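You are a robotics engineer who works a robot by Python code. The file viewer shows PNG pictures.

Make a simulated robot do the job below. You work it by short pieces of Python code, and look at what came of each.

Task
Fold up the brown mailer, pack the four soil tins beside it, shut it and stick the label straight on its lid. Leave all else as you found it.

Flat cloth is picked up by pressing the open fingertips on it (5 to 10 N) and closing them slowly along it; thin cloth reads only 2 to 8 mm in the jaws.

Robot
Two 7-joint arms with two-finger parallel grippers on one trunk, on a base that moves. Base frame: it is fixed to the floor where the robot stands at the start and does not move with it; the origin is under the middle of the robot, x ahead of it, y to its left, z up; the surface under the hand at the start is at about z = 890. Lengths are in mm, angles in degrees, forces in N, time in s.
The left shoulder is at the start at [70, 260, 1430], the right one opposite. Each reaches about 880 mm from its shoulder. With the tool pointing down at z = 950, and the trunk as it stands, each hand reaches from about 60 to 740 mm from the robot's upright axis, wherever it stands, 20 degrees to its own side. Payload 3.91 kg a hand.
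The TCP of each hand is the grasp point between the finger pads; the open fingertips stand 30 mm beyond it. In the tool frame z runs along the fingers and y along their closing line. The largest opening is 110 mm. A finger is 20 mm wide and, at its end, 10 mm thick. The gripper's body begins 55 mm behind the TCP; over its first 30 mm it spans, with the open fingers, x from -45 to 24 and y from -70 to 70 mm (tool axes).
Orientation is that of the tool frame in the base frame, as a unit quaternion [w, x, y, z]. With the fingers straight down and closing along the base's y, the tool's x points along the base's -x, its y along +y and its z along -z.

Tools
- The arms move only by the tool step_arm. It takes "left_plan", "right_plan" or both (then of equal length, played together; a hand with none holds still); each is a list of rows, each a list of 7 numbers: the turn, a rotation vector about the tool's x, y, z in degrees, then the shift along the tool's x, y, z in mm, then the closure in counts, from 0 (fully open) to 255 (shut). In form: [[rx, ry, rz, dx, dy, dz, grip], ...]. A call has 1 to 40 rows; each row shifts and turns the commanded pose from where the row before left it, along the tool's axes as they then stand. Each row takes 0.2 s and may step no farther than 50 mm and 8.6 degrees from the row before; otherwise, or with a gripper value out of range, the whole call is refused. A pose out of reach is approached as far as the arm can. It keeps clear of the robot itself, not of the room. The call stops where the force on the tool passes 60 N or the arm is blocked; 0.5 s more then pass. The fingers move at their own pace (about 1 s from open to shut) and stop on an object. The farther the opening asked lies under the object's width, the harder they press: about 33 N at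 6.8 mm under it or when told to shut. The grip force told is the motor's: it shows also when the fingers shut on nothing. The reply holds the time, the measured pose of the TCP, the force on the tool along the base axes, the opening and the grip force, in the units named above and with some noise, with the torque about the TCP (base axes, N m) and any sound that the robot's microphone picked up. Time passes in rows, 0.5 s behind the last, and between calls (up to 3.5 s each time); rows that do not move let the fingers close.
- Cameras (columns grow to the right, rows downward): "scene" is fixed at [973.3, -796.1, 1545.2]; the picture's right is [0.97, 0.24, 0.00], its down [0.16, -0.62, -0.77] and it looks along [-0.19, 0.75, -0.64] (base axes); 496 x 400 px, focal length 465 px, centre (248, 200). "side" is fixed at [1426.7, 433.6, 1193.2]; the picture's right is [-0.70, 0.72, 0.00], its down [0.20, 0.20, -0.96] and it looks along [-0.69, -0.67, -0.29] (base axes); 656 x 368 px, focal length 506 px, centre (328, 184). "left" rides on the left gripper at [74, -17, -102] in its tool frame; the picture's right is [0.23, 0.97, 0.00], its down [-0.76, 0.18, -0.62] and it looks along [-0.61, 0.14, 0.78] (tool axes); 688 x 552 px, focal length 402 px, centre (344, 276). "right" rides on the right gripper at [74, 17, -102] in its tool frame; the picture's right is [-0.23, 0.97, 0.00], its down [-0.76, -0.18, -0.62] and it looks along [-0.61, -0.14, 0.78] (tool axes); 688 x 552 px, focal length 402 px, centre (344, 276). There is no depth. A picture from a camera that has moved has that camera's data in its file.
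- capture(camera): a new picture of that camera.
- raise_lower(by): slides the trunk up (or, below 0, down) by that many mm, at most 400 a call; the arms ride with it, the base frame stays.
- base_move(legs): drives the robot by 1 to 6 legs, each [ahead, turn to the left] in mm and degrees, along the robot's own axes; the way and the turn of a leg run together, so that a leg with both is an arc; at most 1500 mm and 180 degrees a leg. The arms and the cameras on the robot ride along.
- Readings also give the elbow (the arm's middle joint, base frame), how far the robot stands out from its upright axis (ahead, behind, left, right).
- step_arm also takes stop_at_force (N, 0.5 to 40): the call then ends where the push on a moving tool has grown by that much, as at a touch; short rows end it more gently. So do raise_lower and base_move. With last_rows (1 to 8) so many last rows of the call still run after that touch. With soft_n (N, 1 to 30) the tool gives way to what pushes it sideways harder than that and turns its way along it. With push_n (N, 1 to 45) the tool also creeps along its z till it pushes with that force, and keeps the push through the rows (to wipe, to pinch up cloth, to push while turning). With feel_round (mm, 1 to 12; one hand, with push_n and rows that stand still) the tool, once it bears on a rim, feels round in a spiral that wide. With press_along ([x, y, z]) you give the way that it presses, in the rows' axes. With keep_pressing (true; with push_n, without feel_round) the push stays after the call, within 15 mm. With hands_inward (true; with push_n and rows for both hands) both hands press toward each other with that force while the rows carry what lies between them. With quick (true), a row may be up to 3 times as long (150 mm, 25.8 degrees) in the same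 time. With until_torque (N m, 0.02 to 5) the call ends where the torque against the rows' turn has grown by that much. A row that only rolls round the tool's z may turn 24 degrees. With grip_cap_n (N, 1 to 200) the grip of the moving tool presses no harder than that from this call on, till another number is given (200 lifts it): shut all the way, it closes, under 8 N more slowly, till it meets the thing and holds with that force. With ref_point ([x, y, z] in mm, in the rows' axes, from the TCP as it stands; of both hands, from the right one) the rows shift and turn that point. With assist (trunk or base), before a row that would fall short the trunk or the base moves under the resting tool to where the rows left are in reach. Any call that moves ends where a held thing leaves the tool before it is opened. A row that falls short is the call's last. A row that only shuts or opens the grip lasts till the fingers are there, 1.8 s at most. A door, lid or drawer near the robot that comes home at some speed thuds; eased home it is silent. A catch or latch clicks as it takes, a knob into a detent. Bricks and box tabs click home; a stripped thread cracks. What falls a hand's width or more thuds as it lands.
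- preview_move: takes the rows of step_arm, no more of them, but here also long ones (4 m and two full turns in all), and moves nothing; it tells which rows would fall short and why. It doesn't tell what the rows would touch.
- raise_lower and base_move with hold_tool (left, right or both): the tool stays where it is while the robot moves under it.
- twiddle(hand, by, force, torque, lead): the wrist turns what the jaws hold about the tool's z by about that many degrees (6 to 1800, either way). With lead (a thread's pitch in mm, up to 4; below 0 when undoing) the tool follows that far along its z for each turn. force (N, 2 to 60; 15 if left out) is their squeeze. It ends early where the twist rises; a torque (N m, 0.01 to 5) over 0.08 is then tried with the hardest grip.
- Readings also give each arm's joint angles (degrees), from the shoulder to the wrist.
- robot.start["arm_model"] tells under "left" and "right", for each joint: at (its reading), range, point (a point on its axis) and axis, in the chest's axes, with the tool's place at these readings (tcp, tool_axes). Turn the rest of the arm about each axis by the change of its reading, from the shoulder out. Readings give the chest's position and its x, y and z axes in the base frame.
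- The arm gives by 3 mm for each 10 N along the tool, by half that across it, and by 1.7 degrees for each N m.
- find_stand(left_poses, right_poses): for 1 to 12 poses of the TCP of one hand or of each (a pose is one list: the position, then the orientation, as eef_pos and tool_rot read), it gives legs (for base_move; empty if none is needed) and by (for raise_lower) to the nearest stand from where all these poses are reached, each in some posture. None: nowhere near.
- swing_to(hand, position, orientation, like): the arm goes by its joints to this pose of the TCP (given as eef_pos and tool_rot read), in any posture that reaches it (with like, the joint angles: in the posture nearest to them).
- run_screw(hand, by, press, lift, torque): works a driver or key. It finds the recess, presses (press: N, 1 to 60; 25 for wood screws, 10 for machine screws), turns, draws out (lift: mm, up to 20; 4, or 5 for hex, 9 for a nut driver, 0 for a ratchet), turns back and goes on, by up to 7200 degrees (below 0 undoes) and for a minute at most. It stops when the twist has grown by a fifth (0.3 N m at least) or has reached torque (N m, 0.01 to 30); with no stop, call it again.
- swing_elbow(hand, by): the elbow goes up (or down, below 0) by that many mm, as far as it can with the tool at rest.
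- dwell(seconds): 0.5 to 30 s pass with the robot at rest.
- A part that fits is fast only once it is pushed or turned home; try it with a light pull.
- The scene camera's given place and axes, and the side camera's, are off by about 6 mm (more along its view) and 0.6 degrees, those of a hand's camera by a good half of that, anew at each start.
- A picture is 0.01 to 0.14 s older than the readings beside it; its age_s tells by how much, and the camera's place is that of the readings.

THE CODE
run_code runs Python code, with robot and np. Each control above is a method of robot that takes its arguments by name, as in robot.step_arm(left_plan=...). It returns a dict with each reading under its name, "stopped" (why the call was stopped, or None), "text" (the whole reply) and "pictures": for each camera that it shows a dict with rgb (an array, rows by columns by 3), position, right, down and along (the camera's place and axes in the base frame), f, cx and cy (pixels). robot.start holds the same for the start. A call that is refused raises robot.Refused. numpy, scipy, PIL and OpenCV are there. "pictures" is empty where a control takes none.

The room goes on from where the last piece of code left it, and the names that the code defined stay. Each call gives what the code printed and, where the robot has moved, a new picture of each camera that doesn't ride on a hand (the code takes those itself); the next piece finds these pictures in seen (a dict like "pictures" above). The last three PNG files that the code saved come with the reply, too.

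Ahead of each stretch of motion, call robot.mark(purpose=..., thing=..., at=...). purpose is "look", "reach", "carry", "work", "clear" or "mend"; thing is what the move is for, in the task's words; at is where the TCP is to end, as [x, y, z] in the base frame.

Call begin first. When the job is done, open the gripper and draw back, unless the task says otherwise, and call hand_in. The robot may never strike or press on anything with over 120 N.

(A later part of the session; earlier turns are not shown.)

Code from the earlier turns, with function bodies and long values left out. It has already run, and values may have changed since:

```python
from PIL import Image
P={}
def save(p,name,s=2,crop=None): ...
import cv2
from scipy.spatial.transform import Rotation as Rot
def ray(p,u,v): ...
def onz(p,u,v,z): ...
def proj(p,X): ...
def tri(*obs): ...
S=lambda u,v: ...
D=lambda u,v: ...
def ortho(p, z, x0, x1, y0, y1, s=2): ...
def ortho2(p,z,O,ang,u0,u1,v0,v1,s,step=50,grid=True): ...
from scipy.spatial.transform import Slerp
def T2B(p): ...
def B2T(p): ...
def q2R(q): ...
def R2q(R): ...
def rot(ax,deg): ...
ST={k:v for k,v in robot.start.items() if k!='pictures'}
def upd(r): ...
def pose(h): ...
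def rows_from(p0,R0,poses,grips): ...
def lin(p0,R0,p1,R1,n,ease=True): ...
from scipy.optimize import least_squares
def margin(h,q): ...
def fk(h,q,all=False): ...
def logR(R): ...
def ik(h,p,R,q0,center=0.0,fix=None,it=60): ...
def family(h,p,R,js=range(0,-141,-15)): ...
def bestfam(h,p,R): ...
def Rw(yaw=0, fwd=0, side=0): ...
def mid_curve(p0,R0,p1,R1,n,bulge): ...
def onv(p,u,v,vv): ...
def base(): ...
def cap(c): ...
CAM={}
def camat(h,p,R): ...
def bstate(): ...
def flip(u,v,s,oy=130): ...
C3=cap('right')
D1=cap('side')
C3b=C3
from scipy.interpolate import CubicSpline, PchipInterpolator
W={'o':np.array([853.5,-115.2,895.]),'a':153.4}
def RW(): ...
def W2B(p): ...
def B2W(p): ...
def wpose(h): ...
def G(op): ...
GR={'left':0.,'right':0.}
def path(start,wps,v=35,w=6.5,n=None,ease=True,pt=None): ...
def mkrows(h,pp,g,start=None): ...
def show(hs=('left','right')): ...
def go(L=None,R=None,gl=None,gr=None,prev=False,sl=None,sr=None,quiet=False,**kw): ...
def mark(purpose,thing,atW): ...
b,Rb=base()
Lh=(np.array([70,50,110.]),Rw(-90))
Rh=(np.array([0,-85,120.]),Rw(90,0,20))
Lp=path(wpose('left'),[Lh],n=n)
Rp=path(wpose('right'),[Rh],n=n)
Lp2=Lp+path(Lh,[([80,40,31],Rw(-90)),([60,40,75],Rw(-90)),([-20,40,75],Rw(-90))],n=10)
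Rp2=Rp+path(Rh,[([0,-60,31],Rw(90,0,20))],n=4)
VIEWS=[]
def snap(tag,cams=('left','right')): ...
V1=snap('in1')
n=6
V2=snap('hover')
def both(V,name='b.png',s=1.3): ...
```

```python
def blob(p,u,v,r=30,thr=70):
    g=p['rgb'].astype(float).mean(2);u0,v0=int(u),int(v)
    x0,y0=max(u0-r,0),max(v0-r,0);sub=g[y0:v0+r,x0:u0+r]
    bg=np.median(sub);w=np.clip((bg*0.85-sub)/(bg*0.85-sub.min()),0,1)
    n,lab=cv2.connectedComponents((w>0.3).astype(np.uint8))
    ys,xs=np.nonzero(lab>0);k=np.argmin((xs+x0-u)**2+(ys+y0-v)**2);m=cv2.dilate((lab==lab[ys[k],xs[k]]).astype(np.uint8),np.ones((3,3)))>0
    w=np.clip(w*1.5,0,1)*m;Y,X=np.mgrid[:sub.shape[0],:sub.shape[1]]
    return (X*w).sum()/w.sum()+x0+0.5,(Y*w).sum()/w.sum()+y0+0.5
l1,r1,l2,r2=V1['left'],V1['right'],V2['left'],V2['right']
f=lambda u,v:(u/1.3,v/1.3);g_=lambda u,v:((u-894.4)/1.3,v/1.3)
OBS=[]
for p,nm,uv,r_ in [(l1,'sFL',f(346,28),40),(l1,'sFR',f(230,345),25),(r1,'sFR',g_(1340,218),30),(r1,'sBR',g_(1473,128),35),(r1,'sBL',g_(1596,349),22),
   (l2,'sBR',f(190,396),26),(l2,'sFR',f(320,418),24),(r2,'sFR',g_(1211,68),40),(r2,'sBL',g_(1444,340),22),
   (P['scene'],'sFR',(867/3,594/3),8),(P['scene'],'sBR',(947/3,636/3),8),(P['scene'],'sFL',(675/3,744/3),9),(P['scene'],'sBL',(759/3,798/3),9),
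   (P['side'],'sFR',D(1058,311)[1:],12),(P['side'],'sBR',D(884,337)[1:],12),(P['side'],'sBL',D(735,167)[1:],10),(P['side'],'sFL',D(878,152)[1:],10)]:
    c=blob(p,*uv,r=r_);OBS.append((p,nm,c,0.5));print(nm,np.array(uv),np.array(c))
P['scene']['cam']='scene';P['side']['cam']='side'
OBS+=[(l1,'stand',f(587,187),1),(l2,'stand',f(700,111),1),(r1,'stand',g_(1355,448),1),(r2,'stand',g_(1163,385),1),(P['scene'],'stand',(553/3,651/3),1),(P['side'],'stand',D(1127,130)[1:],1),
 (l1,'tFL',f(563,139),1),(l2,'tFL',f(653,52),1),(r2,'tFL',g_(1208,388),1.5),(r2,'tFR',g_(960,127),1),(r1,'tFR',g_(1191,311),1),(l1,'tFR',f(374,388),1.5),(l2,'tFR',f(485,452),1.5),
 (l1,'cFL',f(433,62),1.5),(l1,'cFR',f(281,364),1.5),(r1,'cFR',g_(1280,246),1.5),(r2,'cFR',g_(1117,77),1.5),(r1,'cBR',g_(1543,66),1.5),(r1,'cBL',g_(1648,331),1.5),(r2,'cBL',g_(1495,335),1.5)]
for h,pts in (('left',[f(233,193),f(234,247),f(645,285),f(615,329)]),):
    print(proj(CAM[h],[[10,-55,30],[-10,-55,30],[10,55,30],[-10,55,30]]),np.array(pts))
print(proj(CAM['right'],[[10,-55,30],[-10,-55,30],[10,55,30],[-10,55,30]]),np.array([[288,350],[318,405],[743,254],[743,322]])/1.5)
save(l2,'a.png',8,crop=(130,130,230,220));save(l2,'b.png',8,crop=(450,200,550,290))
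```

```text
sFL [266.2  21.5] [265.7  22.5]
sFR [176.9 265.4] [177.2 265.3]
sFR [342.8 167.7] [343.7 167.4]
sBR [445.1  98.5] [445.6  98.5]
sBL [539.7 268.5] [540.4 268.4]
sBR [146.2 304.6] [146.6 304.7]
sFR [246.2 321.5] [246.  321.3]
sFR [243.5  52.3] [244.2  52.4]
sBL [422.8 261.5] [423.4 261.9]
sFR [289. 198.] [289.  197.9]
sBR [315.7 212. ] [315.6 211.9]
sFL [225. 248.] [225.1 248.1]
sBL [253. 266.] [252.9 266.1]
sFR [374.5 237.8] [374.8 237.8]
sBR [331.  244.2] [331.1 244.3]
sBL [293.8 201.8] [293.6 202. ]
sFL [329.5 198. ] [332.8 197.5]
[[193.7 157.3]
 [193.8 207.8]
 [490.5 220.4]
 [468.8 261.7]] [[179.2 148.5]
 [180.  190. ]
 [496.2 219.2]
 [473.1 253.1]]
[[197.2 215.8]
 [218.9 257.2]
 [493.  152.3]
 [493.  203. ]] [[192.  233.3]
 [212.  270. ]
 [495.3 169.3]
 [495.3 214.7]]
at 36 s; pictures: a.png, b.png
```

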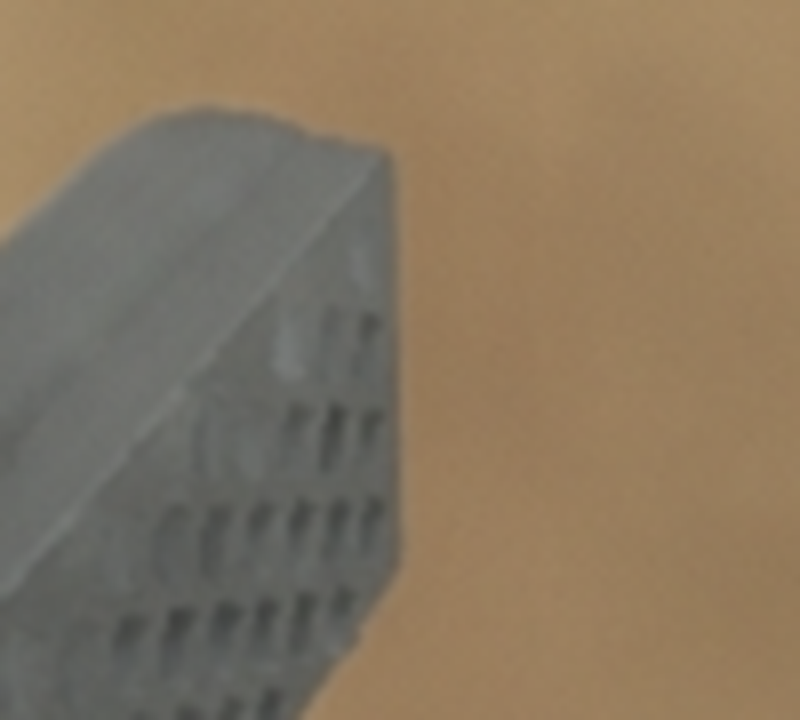

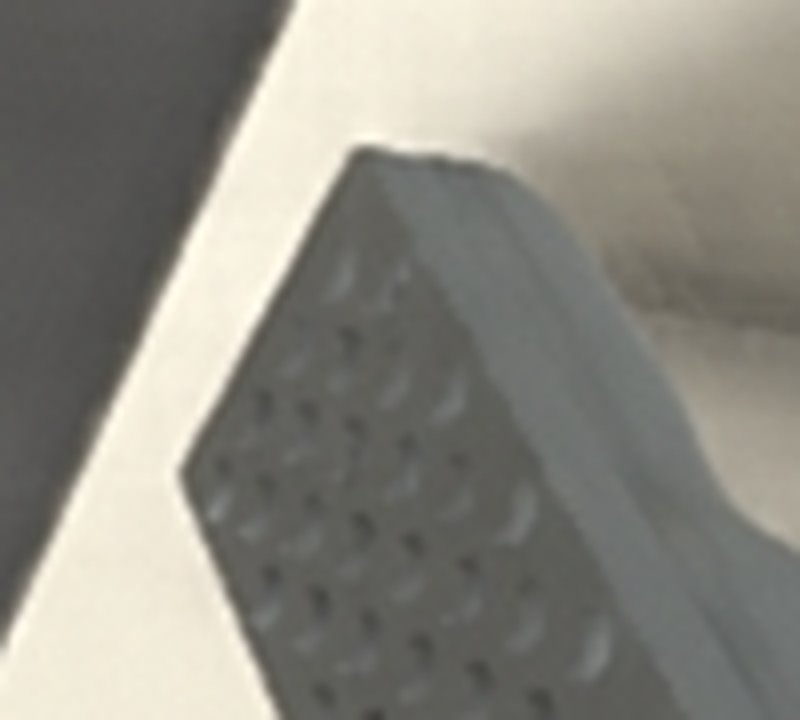

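```python
FT={'left':[([1,-1],(130+388/8,130+152/8)),([-1,-1],(130+402/8,130+570/8)),([1,1],(450+358/8,200+146/8)),([-1,1],(450+181/8,200+472/8))],
    'right':[([1,-1],(192.3,233.3)),([-1,-1],(212,270)),([1,1],(495.3,169.3)),([-1,1],(495.3,214.7))]}
FT['right'][0]=([1,-1],(688-460-228/6,552-180-833/6));FT['right'][1]=([-1,-1],(688-460-95/6,552-180-595/6))
print(FT['right'])
def corr(p,d):
    # d: 6 params in the camera's own axes
    M=np.stack([p['right'],p['down'],p['along']],1);M2=M@Rot.from_rotvec(np.radians(d[3:])).as_matrix()
    o=dict(p);o.update(position=p['position']+M@d[:3],right=M2[:,0],down=M2[:,1],along=M2[:,2]);return o
cams=['left','right','scene','side']
def unpack(x):
    d={c:x[6*i:6*i+6] for i,c in enumerate(cams)};return d,x[24:]
def feats(y):
    ox,oy,oz,a,sx,sy,cx,cy,tx,ty,stx,sty,stz,hw,tz,sx0=y[:16]
    F={'sFL':[sx0+sx,sy,0],'sFR':[sx0+sx,-sy,0],'sBL':[sx0-sx,sy,0],'sBR':[sx0-sx,-sy,0],'cFL':[cx,cy,0],'cFR':[cx,-cy,0],'cBL':[-cx,cy,0],'cBR':[-cx,-cy,0],'tFL':[tx,ty,0],'tFR':[tx,-ty,0],'stand':[stx,sty,stz]}
    return {k:np.array([ox,oy,oz])+rot([0,0,1],a)@np.array(v,float) for k,v in F.items()}
def res(x):
    d,y=unpack(x);F=feats(y);r=[]
    for p,nm,uv,s in OBS:
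        if p['cam']=='side' and nm=='sFL': continue
        r+=list((proj(corr(p,d[p['cam']]),F[nm])-uv)/(s*(2 if p['cam'] in('left','right') else 1)))
    for h in FT:
        for (a,b_),uv in FT[h]: r+=list((proj(corr(CAM[h],d[h]),[a*y[13],b_*55,y[14]])-uv)/0.7)
    for c in cams:
        k=0.6 if c in('left','right') else 1
        r+=list(d[c]/(np.array([5,5,9,.6,.6,.6])*k))
    r.append((y[14]-30)/0.7)
    return np.array(r)
x0=np.r_[np.zeros(24),853.5,-115.2,896,153.4,35,102,68,107,133,105,165,90,0,8.5,30,0]
s=least_squares(res,x0);d,y=unpack(s.x);DC={k:v.copy() for k,v in d.items()}
np.set_printoptions(precision=2)
print(d);print(y);print(np.sqrt((s.fun**2).mean()));print(s.fun.round(1))
cov=np.linalg.inv(s.jac.T@s.jac);print(np.sqrt(np.diag(cov))[24:])
np.set_printoptions(precision=1)
```

```text
[([1, -1], (190.0, 233.16666666666666)), ([-1, -1], (212.16666666666666, 272.8333333333333)), ([1, 1], (495.3, 169.3)), ([-1, 1], (495.3, 214.7))]
{'left': array([ 2.76,  2.17,  8.5 ,  0.53, -0.44, -0.11]), 'right': array([ 1.55, -4.96,  4.21,  0.35, -0.22,  0.15]), 'scene': array([ 1.13,  1.67,  8.45, -0.4 ,  0.01, -0.34]), 'side': array([-2.56,  0.54,  5.01, -0.28,  0.12,  0.24])}
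[ 854.08 -117.59  891.87  153.34   34.77  101.09   67.55  106.65  132.83  105.27  159.49   91.88   -0.43    9.32   29.14   -0.35]
0.6285160700506218
[ 0.5 -0.4  0.2 -0.5  0.5  0.4  0.3  0.6 -0.2 -0.5 -0.5 -0.4 -0.7  0.1 -1.  -0.7  0.2  0.2 -0.   0.1 -0.4 -0.1  0.6  0.1 -0.1 -0.1 -0.5  0.   0.  -0.1  0.2
  0.1 -0.3 -0.3  0.2  0.2  0.8 -0.6 -0.5  0.7  0.1  0.2  0.5  0.1 -0.9 -0.3 -0.7  0.1 -0.4  0.4 -1.7  0.3  0.9 -0.1 -0.2 -0.   0.3 -0.1 -0.3 -0.5 -0.1 -0.1
  0.4  0.4 -0.7  0.   0.2  0.3 -0.1 -0.1  0.1  0.2  0.4  1.4 -0.2 -0.6 -0.1 -0.5  0.7  0.2  1.1  0.1  0.1 -1.3 -0.4 -1.4 -0.1  2.2  0.9  0.7  1.6  1.5 -1.2
 -0.3  0.5 -1.7  0.8  1.  -0.6  0.4  0.2  0.3  0.9 -0.7  0.  -0.6 -0.5  0.1  0.6 -0.5  0.2  0.4 -1.2]
[0.7  0.47 1.01 0.12 0.22 0.28 0.72 0.76 0.98 0.51 1.18 0.69 1.23 0.1  0.65 0.71]
at 36 s; pictures: none, as the robot has not moved
```

```python
W['o']=np.array([854.2,-117.5,890.]);W['a']=153.34
def cw(p):
    c=corr(p,DC[p['cam']]);o=dict(c)
    o.update(position=B2W(c['position']),right=c['right']@RW(),down=c['down']@RW(),along=c['along']@RW());return o
def top(p,z,x0,x1,y0,y1,s,step=20): return ortho2(cw(p),z,(0,0),0,x0,x1,y0,y1,s,step)
C3b['cam']='right'
Image.fromarray(top(P['scene'],2,-350,180,-270,270,2.6,20)).save('a.png')
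Image.fromarray(top(r1,2,-160,160,-220,180,3.6,20)).save('b.png')
Image.fromarray(top(C3b,2,0,140,-280,-140,8,10)).save('c.png')
```

```text
at 36 s; pictures: a.png, b.png, c.png
```

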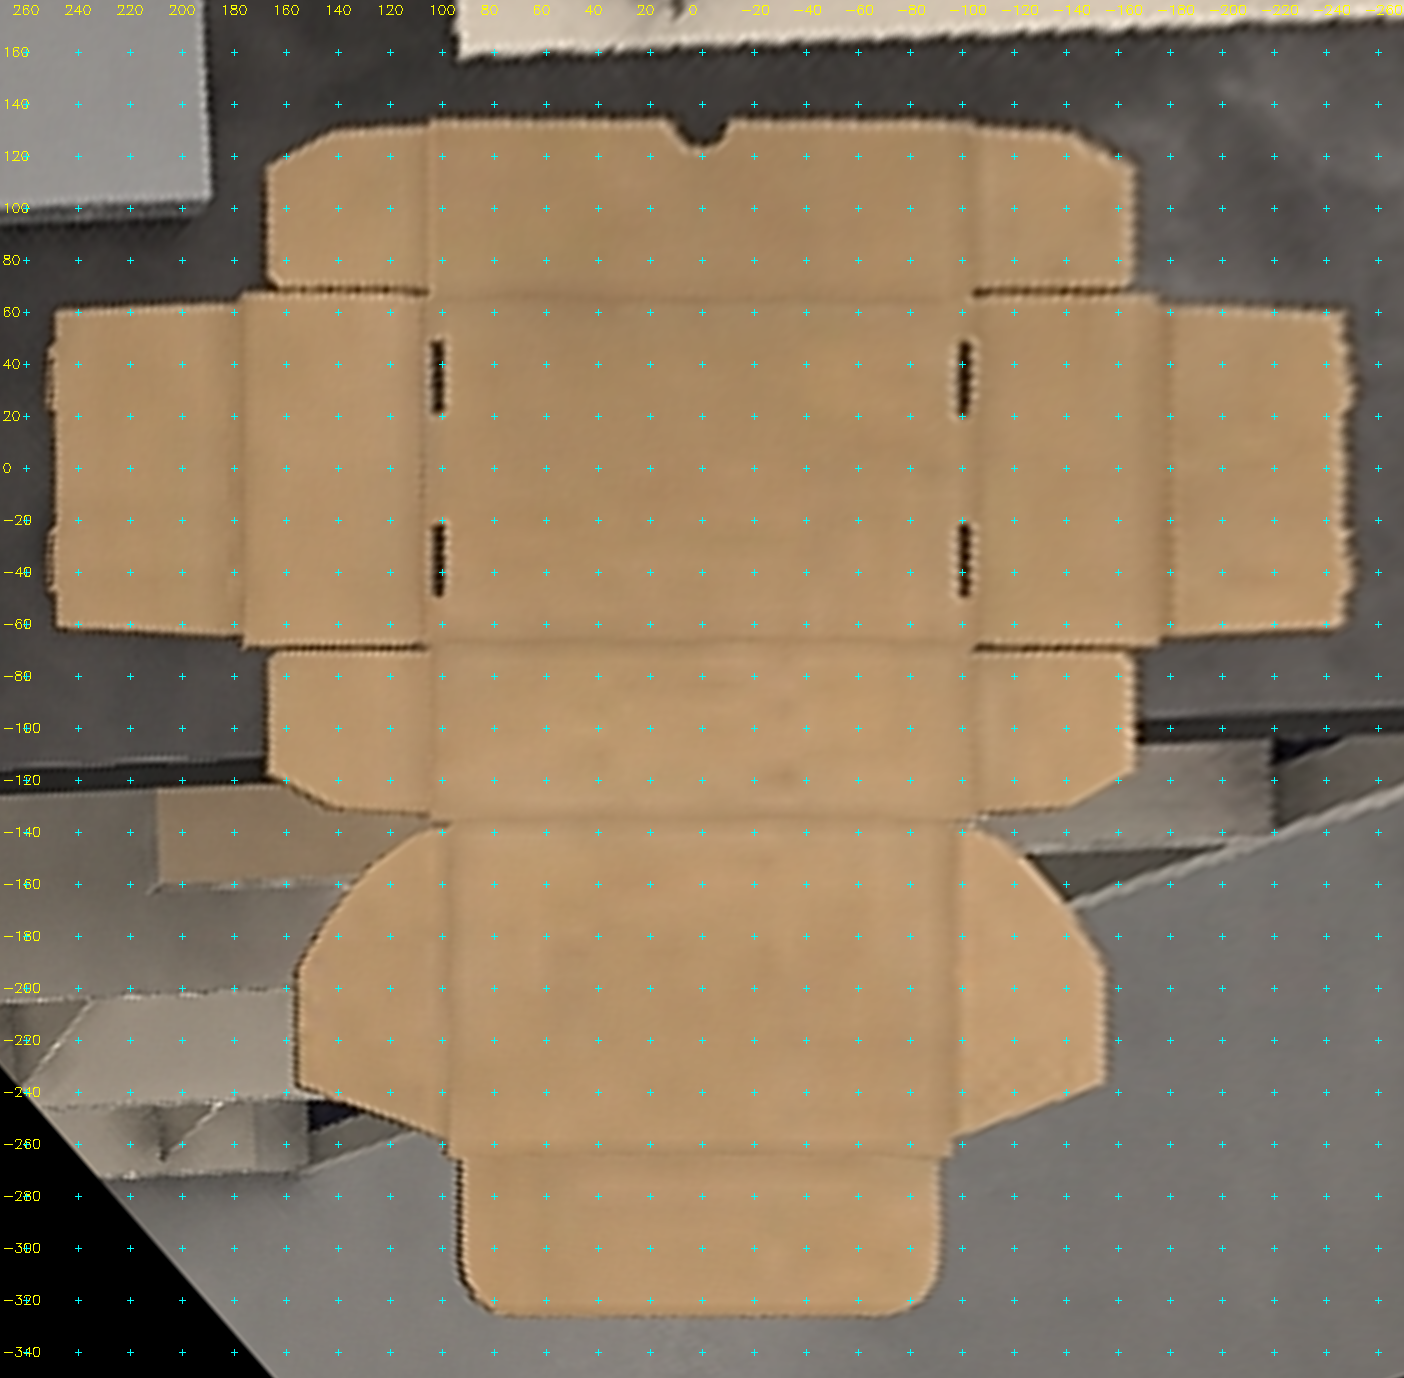

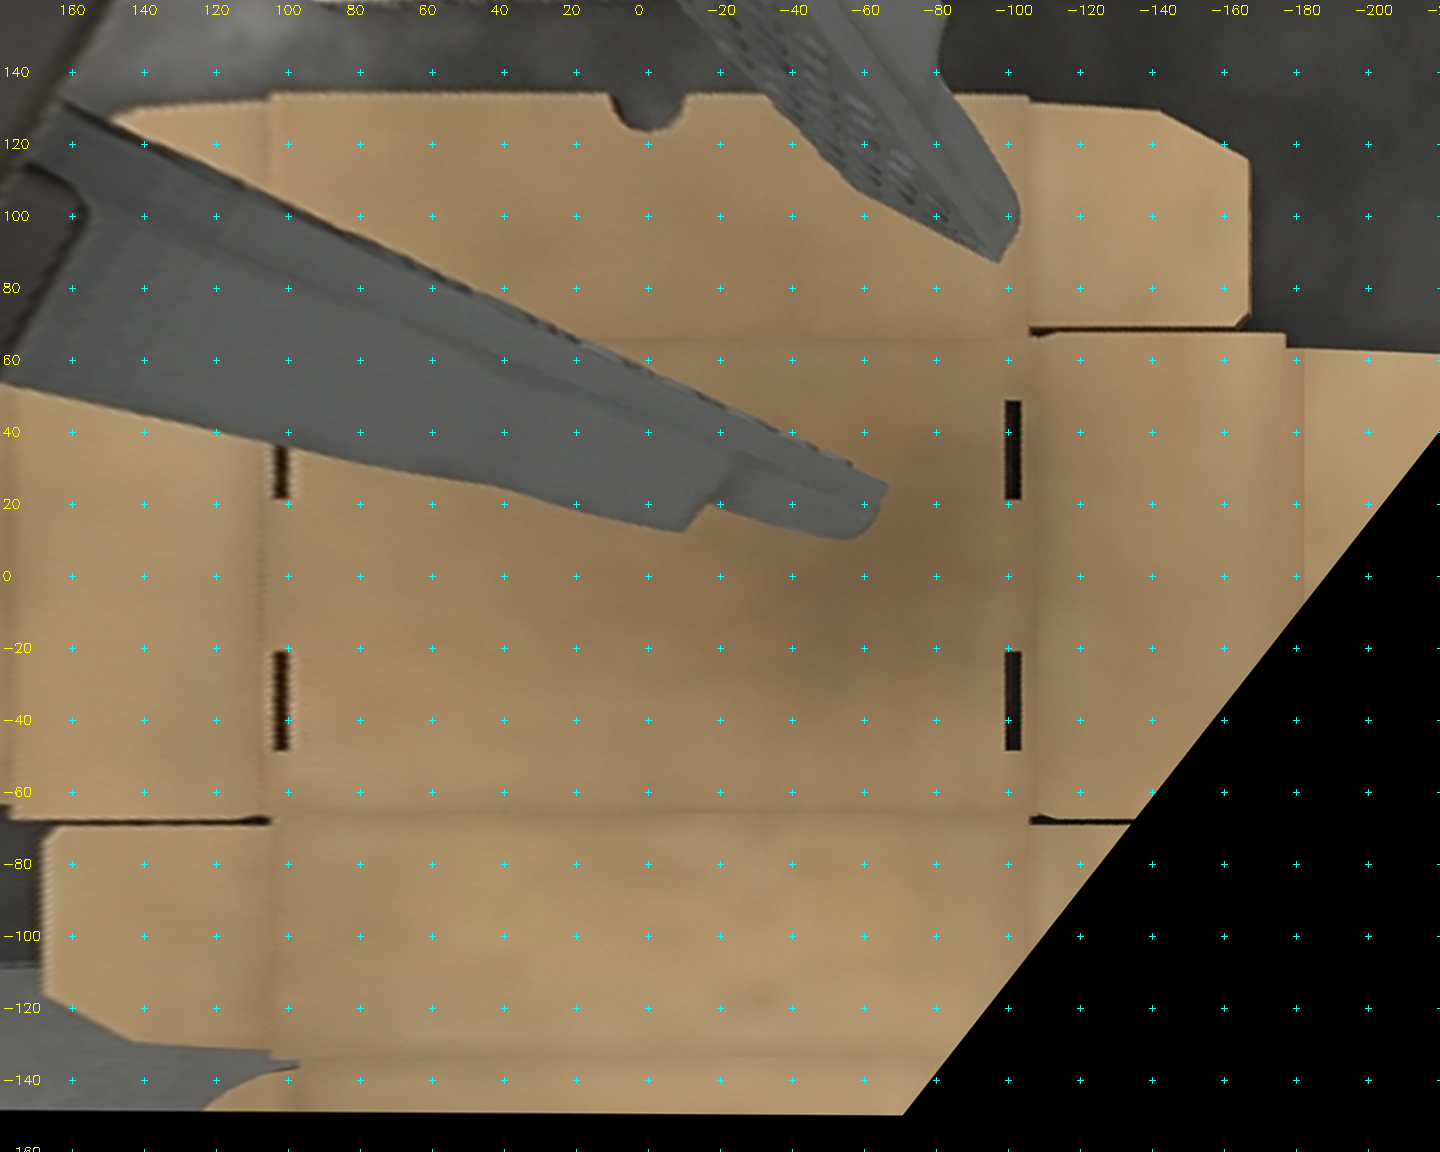

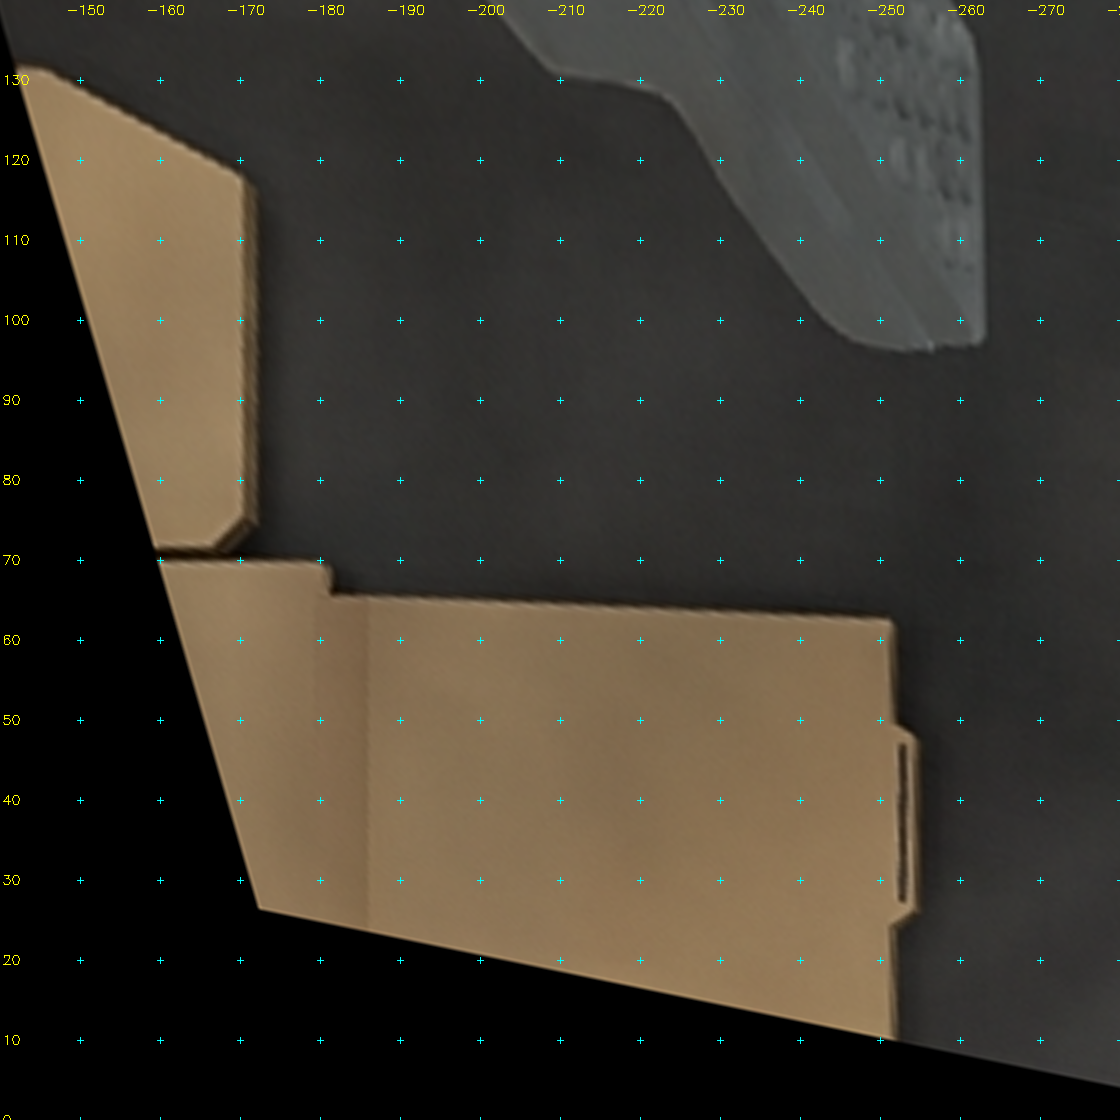

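```python
def tcp_for(ptW,R,pt): return np.asarray(ptW,float)-R@np.asarray(pt,float)
RH=Rw(90,0,20);TIPR=[9.3,0,29.5]
RL=Rw(-90,-2.5);PADL=[0,55,29.5]
Rg=(tcp_for([0,-55,7],RH,TIPR),RH);Lg=(tcp_for([138.5,42,6],RL,PADL),RL)
print(Rg[0],Lg[0])
Lp=path(wpose('left'),[Lg],n=6);Rp=path(wpose('right'),[Rg],n=6)
mark('reach','far wall of the mailer',Lg[0])
go(Lp,Rp,0,255)
mark('work','mailer floor',Rg[0]-[0,0,5])
p,R=wpose('right')
r=go(None,[(p,R)]*3,gr=255,push_n=18,press_along=(R.T@[0,0,-1.]).tolist(),keep_pressing=True)
print(r['text'])
p,R=wpose('right');print('tip',p+R@TIPR)
V3=snap('hold');both(V3)
```

```text
[  0.  -56.4  37.9] [84.8 42.  37.9]
rows 6 t 37.3 stopped: None {"left joints allow a turn about the tool's z of": [240.0, -230.0], "right joints allow a turn about the tool's z of": [130.0, -250.0]}
left tcp [85.9 40.6 39.4] tip [84.6 40.7  9.4] z [-0.04, 0.0, -1.0] x [0.0, 1.0, 0.0] F [ 0.4 -0.3  0. ] op 110.0 0.0 q [70, -12, -112, 28, -66, 7, 43]
right tcp [  0.9 -56.   39. ] tip [  0.9 -45.6  10.9] z [-0.0, 0.35, -0.94] x [0.01, -0.94, -0.35] F [-0.5  0.6 -0.1] op 0.1 25.9 q [66, 17, -102, 82, -48, -10, 59]
rows 3 t 38.1 stopped: None {'left_mean force': [-0.06, -0.11, 0.02], 'right_mean force': [1.31, 1.6, 9.23], 'right_still pressing with': 18, "right joints allow a turn about the tool's z of": [150.0, -250.0]}
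left tcp [82.9 39.9 41.9] tip [81.7 40.  11.9] z [-0.04, 0.0, -1.0] x [0.0, 1.0, 0.0] F [0.8 0.3 0.4] op 110.0 0.0 q [70, -12, -112, 28, -66, 7, 43]
right tcp [  2.9 -57.   34.9] tip [  3.  -46.5   6.8] z [0.0, 0.35, -0.94] x [0.0, -0.94, -0.35] F [-2.9 -3.8 19.7] op 0.1 26.0 q [65, 17, -102, 80, -48, -10, 58]
t: 38.1
left_eef_pos: [762.2, -116.0, 931.9]
left_tool_rot: [0.01, -0.523, 0.852, -0.018]
left_ft_force: [-0.9, 0.1, 0.4]
left_mean force: [-0.06, -0.11, 0.02]
left_wrist_torque: [0.0, 0.02, -0.01]
left_gripper_width: 110.0
left_gripper_force: 0.0
left_joint angles: [69.7, -12.0, -111.8, 28.4, -66.1, 6.6, 43.3]
left_elbow: [867.4, -291.0, 1296.5]
right_eef_pos: [877.2, -65.3, 924.9]
right_tool_rot: [0.091, 0.836, 0.518, -0.153]
right_ft_force: [4.3, 2.1, 19.7]
right_mean force: [1.31, 1.6, 9.23]
right_still pressing with: 18
right_wrist_torque: [0.05, -0.09, -0.02]
right_gripper_width: 0.1
right_gripper_force: 26.0
right_joint angles: [65.0, 17.1, -102.5, 80.4, -47.5, -10.2, 58.1]
right_elbow: [1078.5, 157.0, 1267.5]
right joints allow a turn about the tool's z of: [150.0, -250.0]
trunk travel left (down, up): [-940.0, 0.0]
robot x, y, heading: [1302.7, -322.0, 155.1]
stands out: [649.0, 284.0, 327.0, 418.0]
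chest position: [1303.1, -323.9, 1431.1]
chest axes: [[-0.9066, 0.422, 0.0023], [-0.422, -0.9066, 0.0003], [0.0023, -0.0007, 1.0]]
tip [  3.1 -55.3   4. ]
at 38 s; pictures: scene, side, b.png
```

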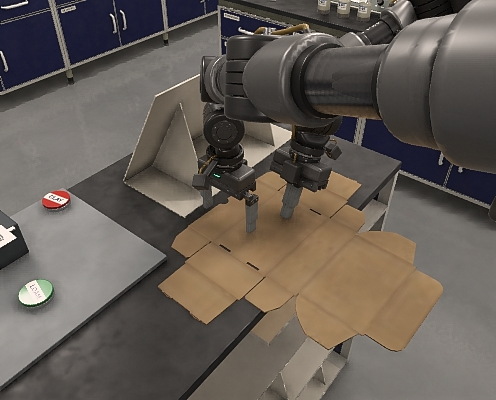

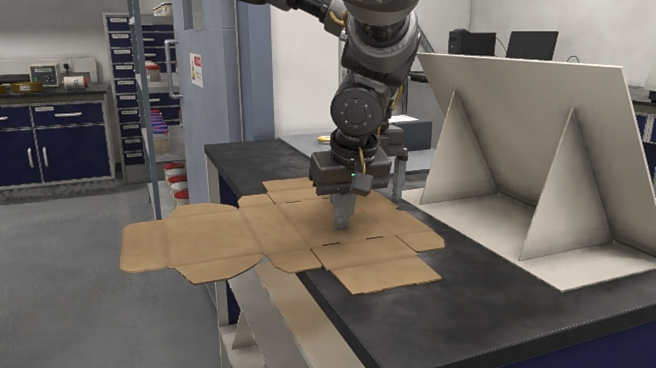

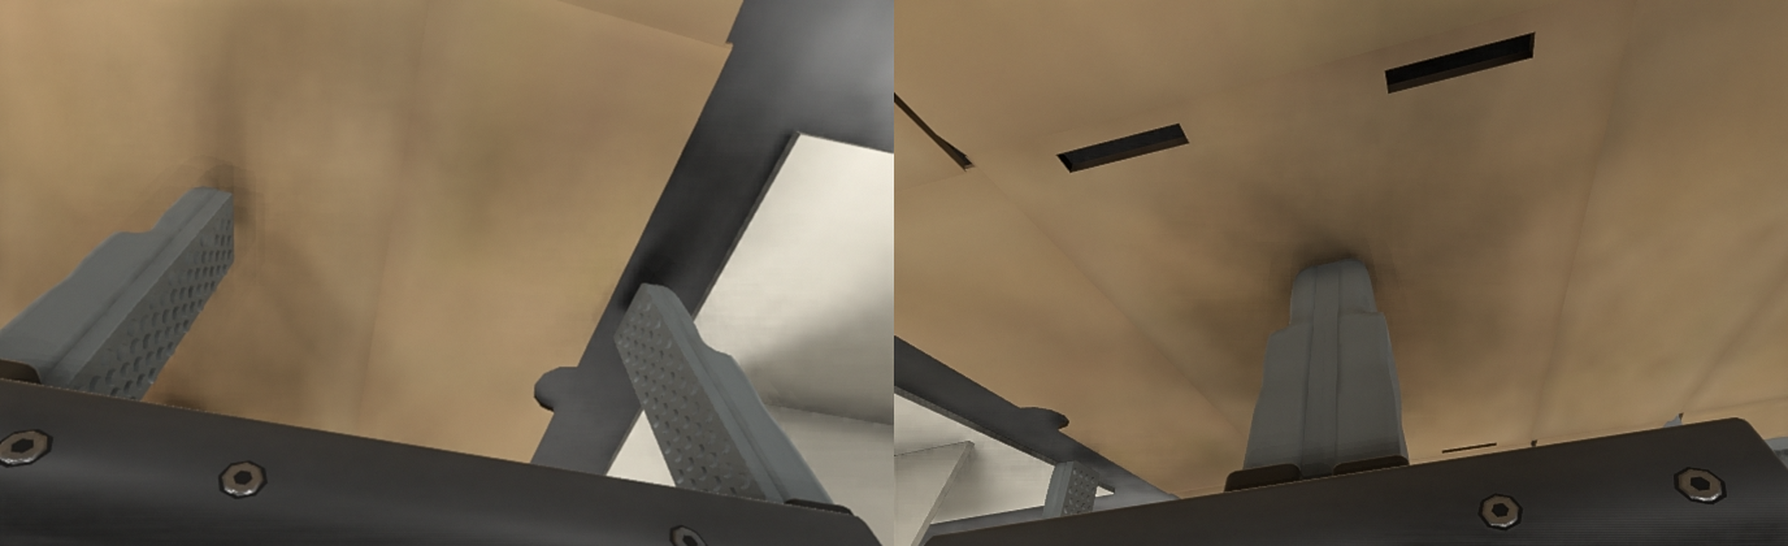

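```python
def tp(h,pt):
    p,R=wpose(h);return p+R@np.asarray(pt,float)
def line(h,pts,R=None,pt=(0,0,0),step=3,start=None):
    """rows through W points for tool point pt, fixed small steps"""
    p0,R0=start if start is not None else wpose(h);R=R0 if R is None else R
    cur=p0+R0@np.asarray(pt,float);out=[]
    for q in pts:
        q=np.asarray(q,float);n=max(1,int(np.ceil(np.linalg.norm(q-cur)/step)))
        out+=[(cur+(q-cur)*i/n-R@np.asarray(pt,float),R) for i in range(1,n+1)];cur=q
    return out
print(tp('left',PADL))
mark('reach','far wall of the mailer',tcp_for([137.5,41,0],RL,PADL))
r=go(line('left',[[138,41,5]],RL,PADL,5)+line('left',[[137.5,41,-3]],RL,PADL,1.0,start=(tcp_for([138,41,5],RL,PADL),RL)),gl=0,stop_at_force=2.0)
print(tp('left',PADL),tp('right',TIPR))
V4=snap('touch',['left']);save(V4['left'],'a.png',5,crop=(380,140,620,330))
```

```text
[136.6  39.8  10.2]
rows 11 t 39.8 stopped: stopped in row 6 (left hand): the force on the tool changed by as much as was asked; the commanded pose now lies on the row's line, as far along as the tool got {'right_still pressing with': 18, "left joints allow a turn about the tool's z of": [240.0, -160.0], 'stopped in row 6 (left hand)': "the force on the tool changed by as much as was asked; the commanded pose now lies on the row's line, as far along as the tool got"}
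left tcp [86.1 41.  33.1] tip [84.9 41.   3.1] z [-0.04, 0.0, -1.0] x [-0.01, 1.0, 0.0] F [-0.5  1.2 -0.1] op 110.0 0.0 q [69, -13, -113, 25, -65, 8, 42]
right tcp [  2.9 -56.8  35. ] tip [  3.  -46.4   6.9] z [0.0, 0.35, -0.94] x [0.01, -0.94, -0.35] F [-1.3 -3.4 13.9] op 0.1 25.6 q [65, 17, -102, 81, -48, -10, 58]
[139.9  41.4   1.5] [  3.  -55.3   4.1]
at 40 s; pictures: scene, side, a.png
```

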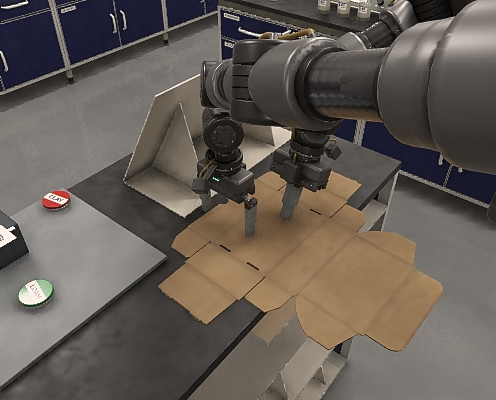

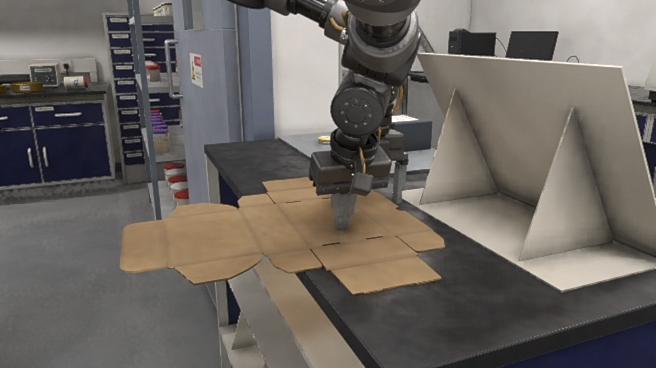

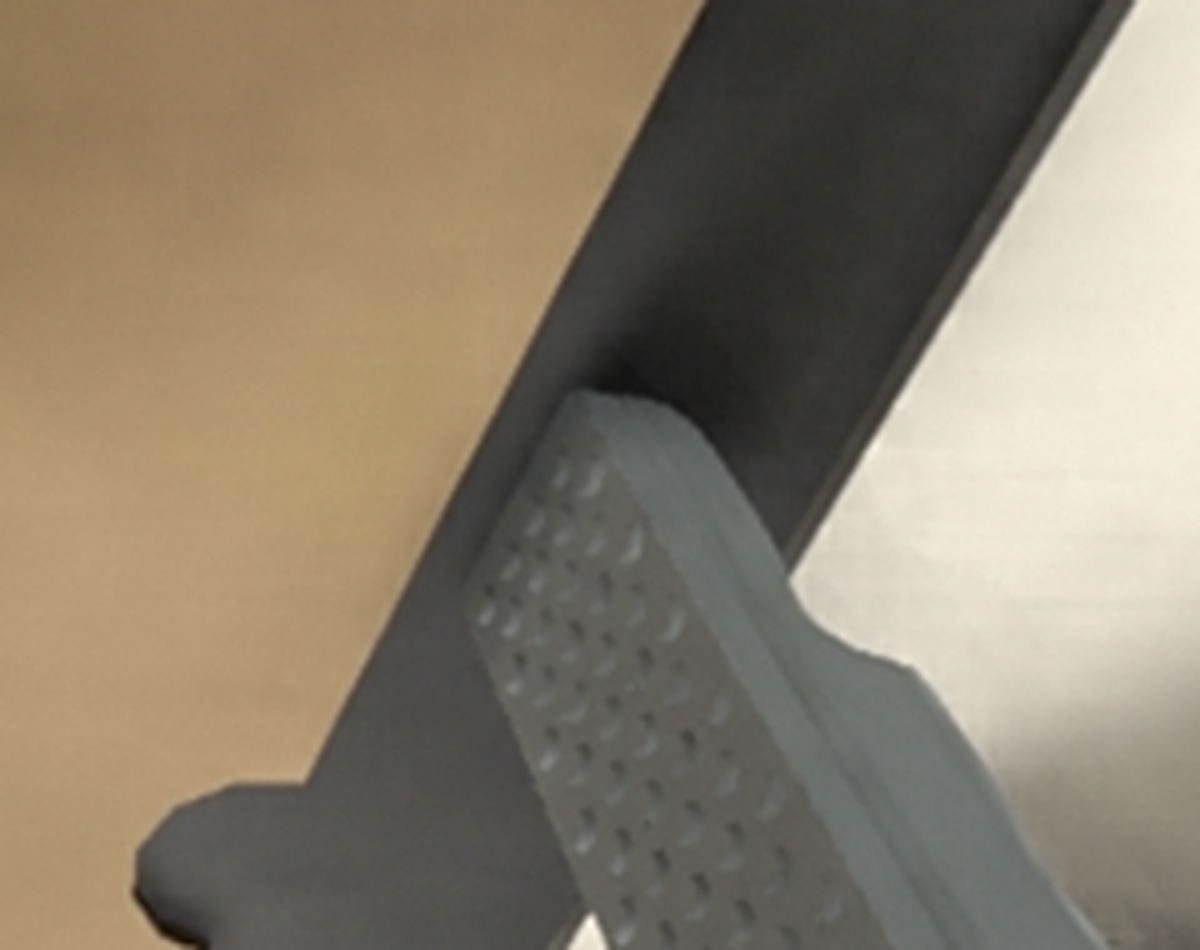

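```python
W['o']=np.array([854.2,-117.5,891.3])
mark('work','far wall of the mailer',tcp_for([128,41,26],RL,PADL))
p,R=wpose('left');c=tp('left',PADL)
r=go(line('left',[c+[-10,0,0]],R,PADL,1.0),gl=0,stop_at_force=3.0)
c=tp('left',PADL);print(c,tp('right',TIPR))
```

```text
rows 10 t 41.9 stopped: stopped in row 8 (left hand): the force on the tool changed by as much as was asked; the commanded pose now lies on the row's line, as far along as the tool got {'right_still pressing with': 18, "left joints allow a turn about the tool's z of": [240.0, -230.0], 'stopped in row 8 (left hand)': "the force on the tool changed by as much as was asked; the commanded pose now lies on the row's line, as far along as the tool got"}
left tcp [80.7 41.5 31.9] tip [79.6 41.6  1.9] z [-0.04, 0.0, -1.0] x [-0.01, 1.0, 0.0] F [ 2.5  0.4 -0.5] op 110.0 0.1 q [69, -11, -111, 30, -66, 4, 44]
right tcp [  3.  -56.9  33.6] tip [  3.  -46.4   5.5] z [0.0, 0.35, -0.94] x [0.01, -0.94, -0.35] F [-2.1 -3.8 18.2] op 0.1 25.9 q [65, 17, -102, 80, -48, -10, 58]
[134.6  42.    0.3] [  3.1 -55.3   2.7]
at 42 s; pictures: scene, side
```

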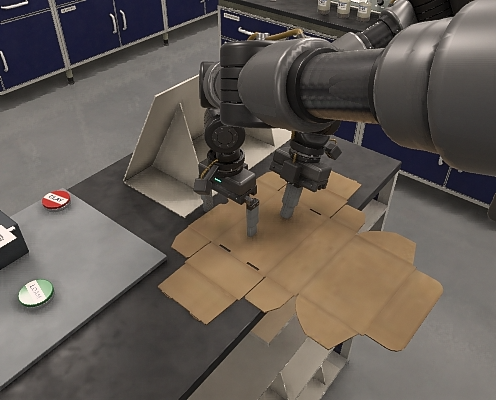

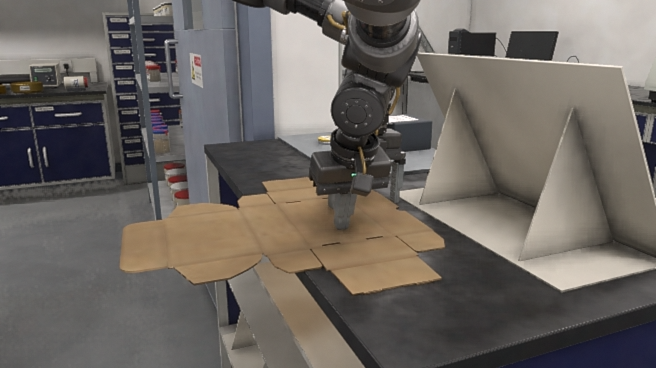

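```python
p,R=wpose('left');c=tp('left',PADL)
ths=[0,0.7,1.5,3,5,7,9.5,12,15,18,21,25,29,33,37,40]
pp=[(p+np.array([68*(np.cos(np.radians(t))-1),0,68*np.sin(np.radians(t))]),R) for t in ths]
r=go(pp,gl=0,push_n=5,press_along=(R.T@[-1.,0,0]).tolist(),keep_pressing=True)
print(tp('left',PADL),tp('right',TIPR))
V5=snap('lift40',['left','right']);both(V5)
```

```text
rows 16 t 45.6 stopped: None {'left_still pressing with': 5, 'right_still pressing with': 18, "left joints allow a turn about the tool's z of": [260.0, -120.0]}
left tcp [44.3 41.4 76.4] tip [43.1 41.4 46.4] z [-0.04, 0.0, -1.0] x [-0.0, 1.0, 0.0] F [-0.2 -0.1 -0.4] op 110.0 0.1 q [73, 0, -102, 59, -72, -7, 59]
right tcp [  2.9 -56.8  33.6] tip [  3.  -46.3   5.5] z [0.0, 0.35, -0.94] x [0.01, -0.94, -0.35] F [-3.2 -2.7 17.9] op 0.1 25.2 q [65, 17, -102, 80, -48, -10, 58]
[98.1 41.5 44.9] [  3.  -55.2   2.7]
at 46 s; pictures: scene, side, b.png
```

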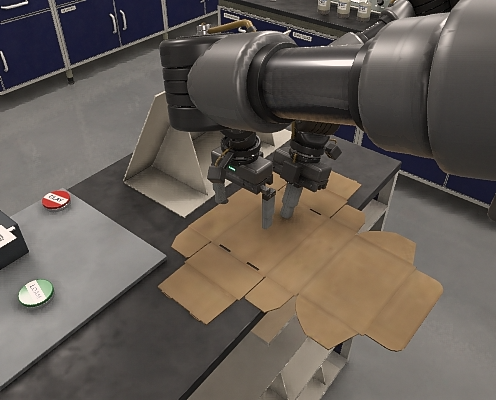

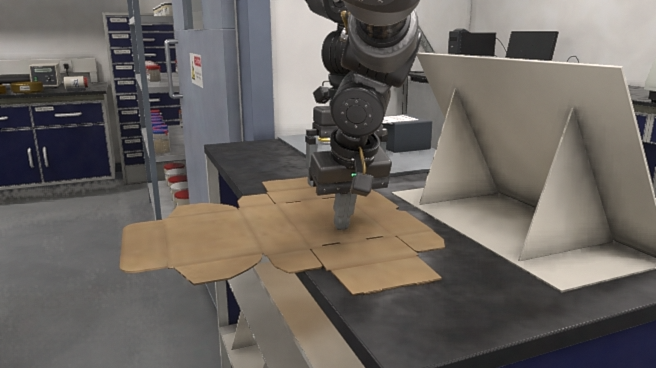

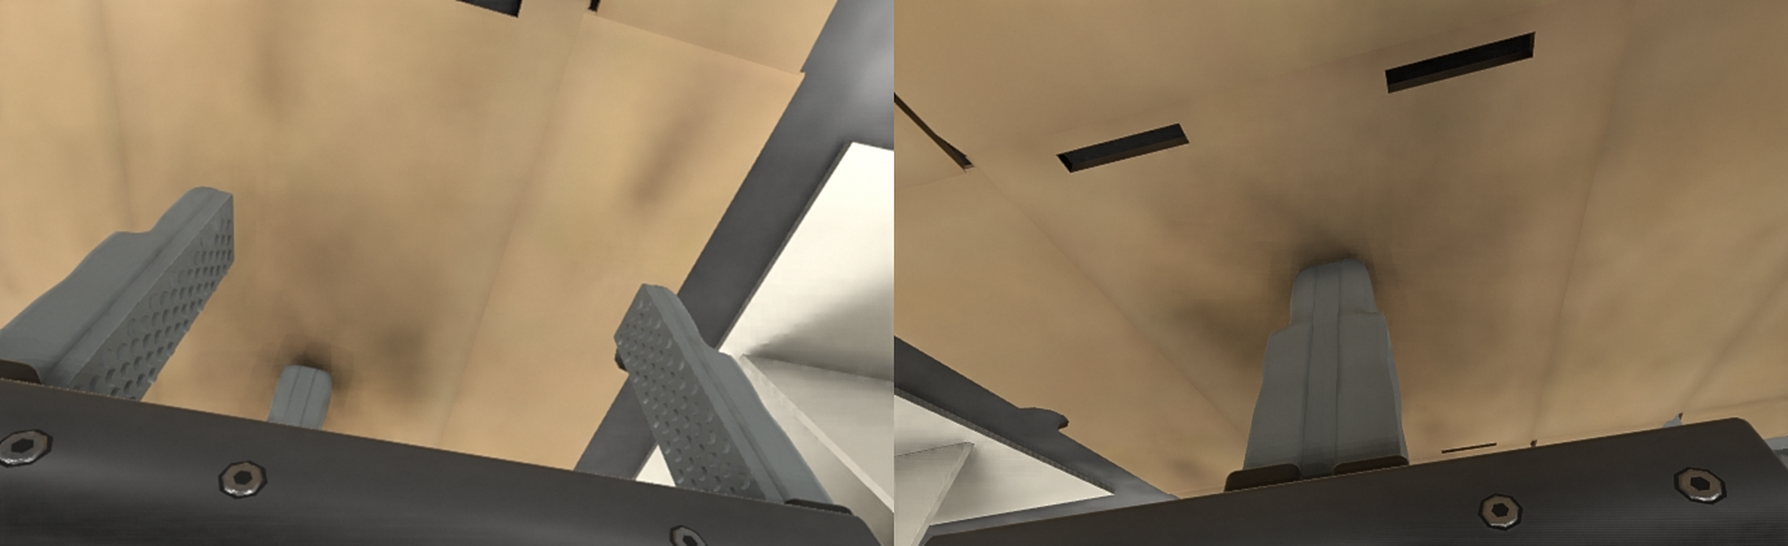

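```python
RL=Rw(-90,-1.8)
mark('mend','far wall of the mailer',tcp_for([134,41,0],RL,PADL))
pp=path(wpose('left'),[([130,41,22],RL),([137.5,41,3.5],RL)],v=14,pt=PADL)
r=go(pp,gl=0,quiet=True);print(tp('left',PADL))
p,R=wpose('left');c=tp('left',PADL)
r=go(line('left',[[137,41,-3]],R,PADL,0.8),gl=0,stop_at_force=3.0,quiet=True);print(tp('left',PADL))
p,R=wpose('left')
r=go([(p,R)]*5,gl=0,push_n=12,press_along=(R.T@[-1.,0,0]).tolist(),keep_pressing=True)
print(tp('left',PADL),tp('right',TIPR))
V6=snap('push12',['left','right']);save(V6['left'],'a.png',5,crop=(380,140,620,330));save(V6['right'],'b.png',6,crop=(60,290,240,400))
```

```text
rows 6 t 47.9 stopped: None {'right_still pressing with': 18, "left joints allow a turn about the tool's z of": [240.0, -240.0]}
[136.2  39.8   0.1]
rows 5 t 49.0 stopped: None {'right_still pressing with': 18, "left joints allow a turn about the tool's z of": [240.0, -240.0]}
[139.5  41.8  -0.6]
rows 5 t 50.4 stopped: None {'left_mean force': [-4.65, 2.78, 1.37], 'left_still pressing with': 12, 'right_mean force': [4.36, 1.39, 18.37], 'right_still pressing with': 18, "left joints allow a turn about the tool's z of": [250.0, -230.0]}
left tcp [78.9 44.2 30.6] tip [78.2 44.2  0.6] z [-0.02, -0.0, -1.0] x [-0.0, 1.0, -0.0] F [ 7.2  0.1 -0.1] op 109.9 0.0 q [69, -9, -108, 35, -66, 0, 45]
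right tcp [  2.6 -56.7  33.6] tip [  2.6 -46.3   5.5] z [-0.0, 0.35, -0.94] x [0.01, -0.94, -0.35] F [-4.2 -2.2 14.7] op 0.1 25.2 q [65, 17, -102, 81, -48, -10, 58]
[133.2  44.3  -0.2] [  2.6 -55.2   2.7]
at 50 s; pictures: scene, side, a.png, b.png
```

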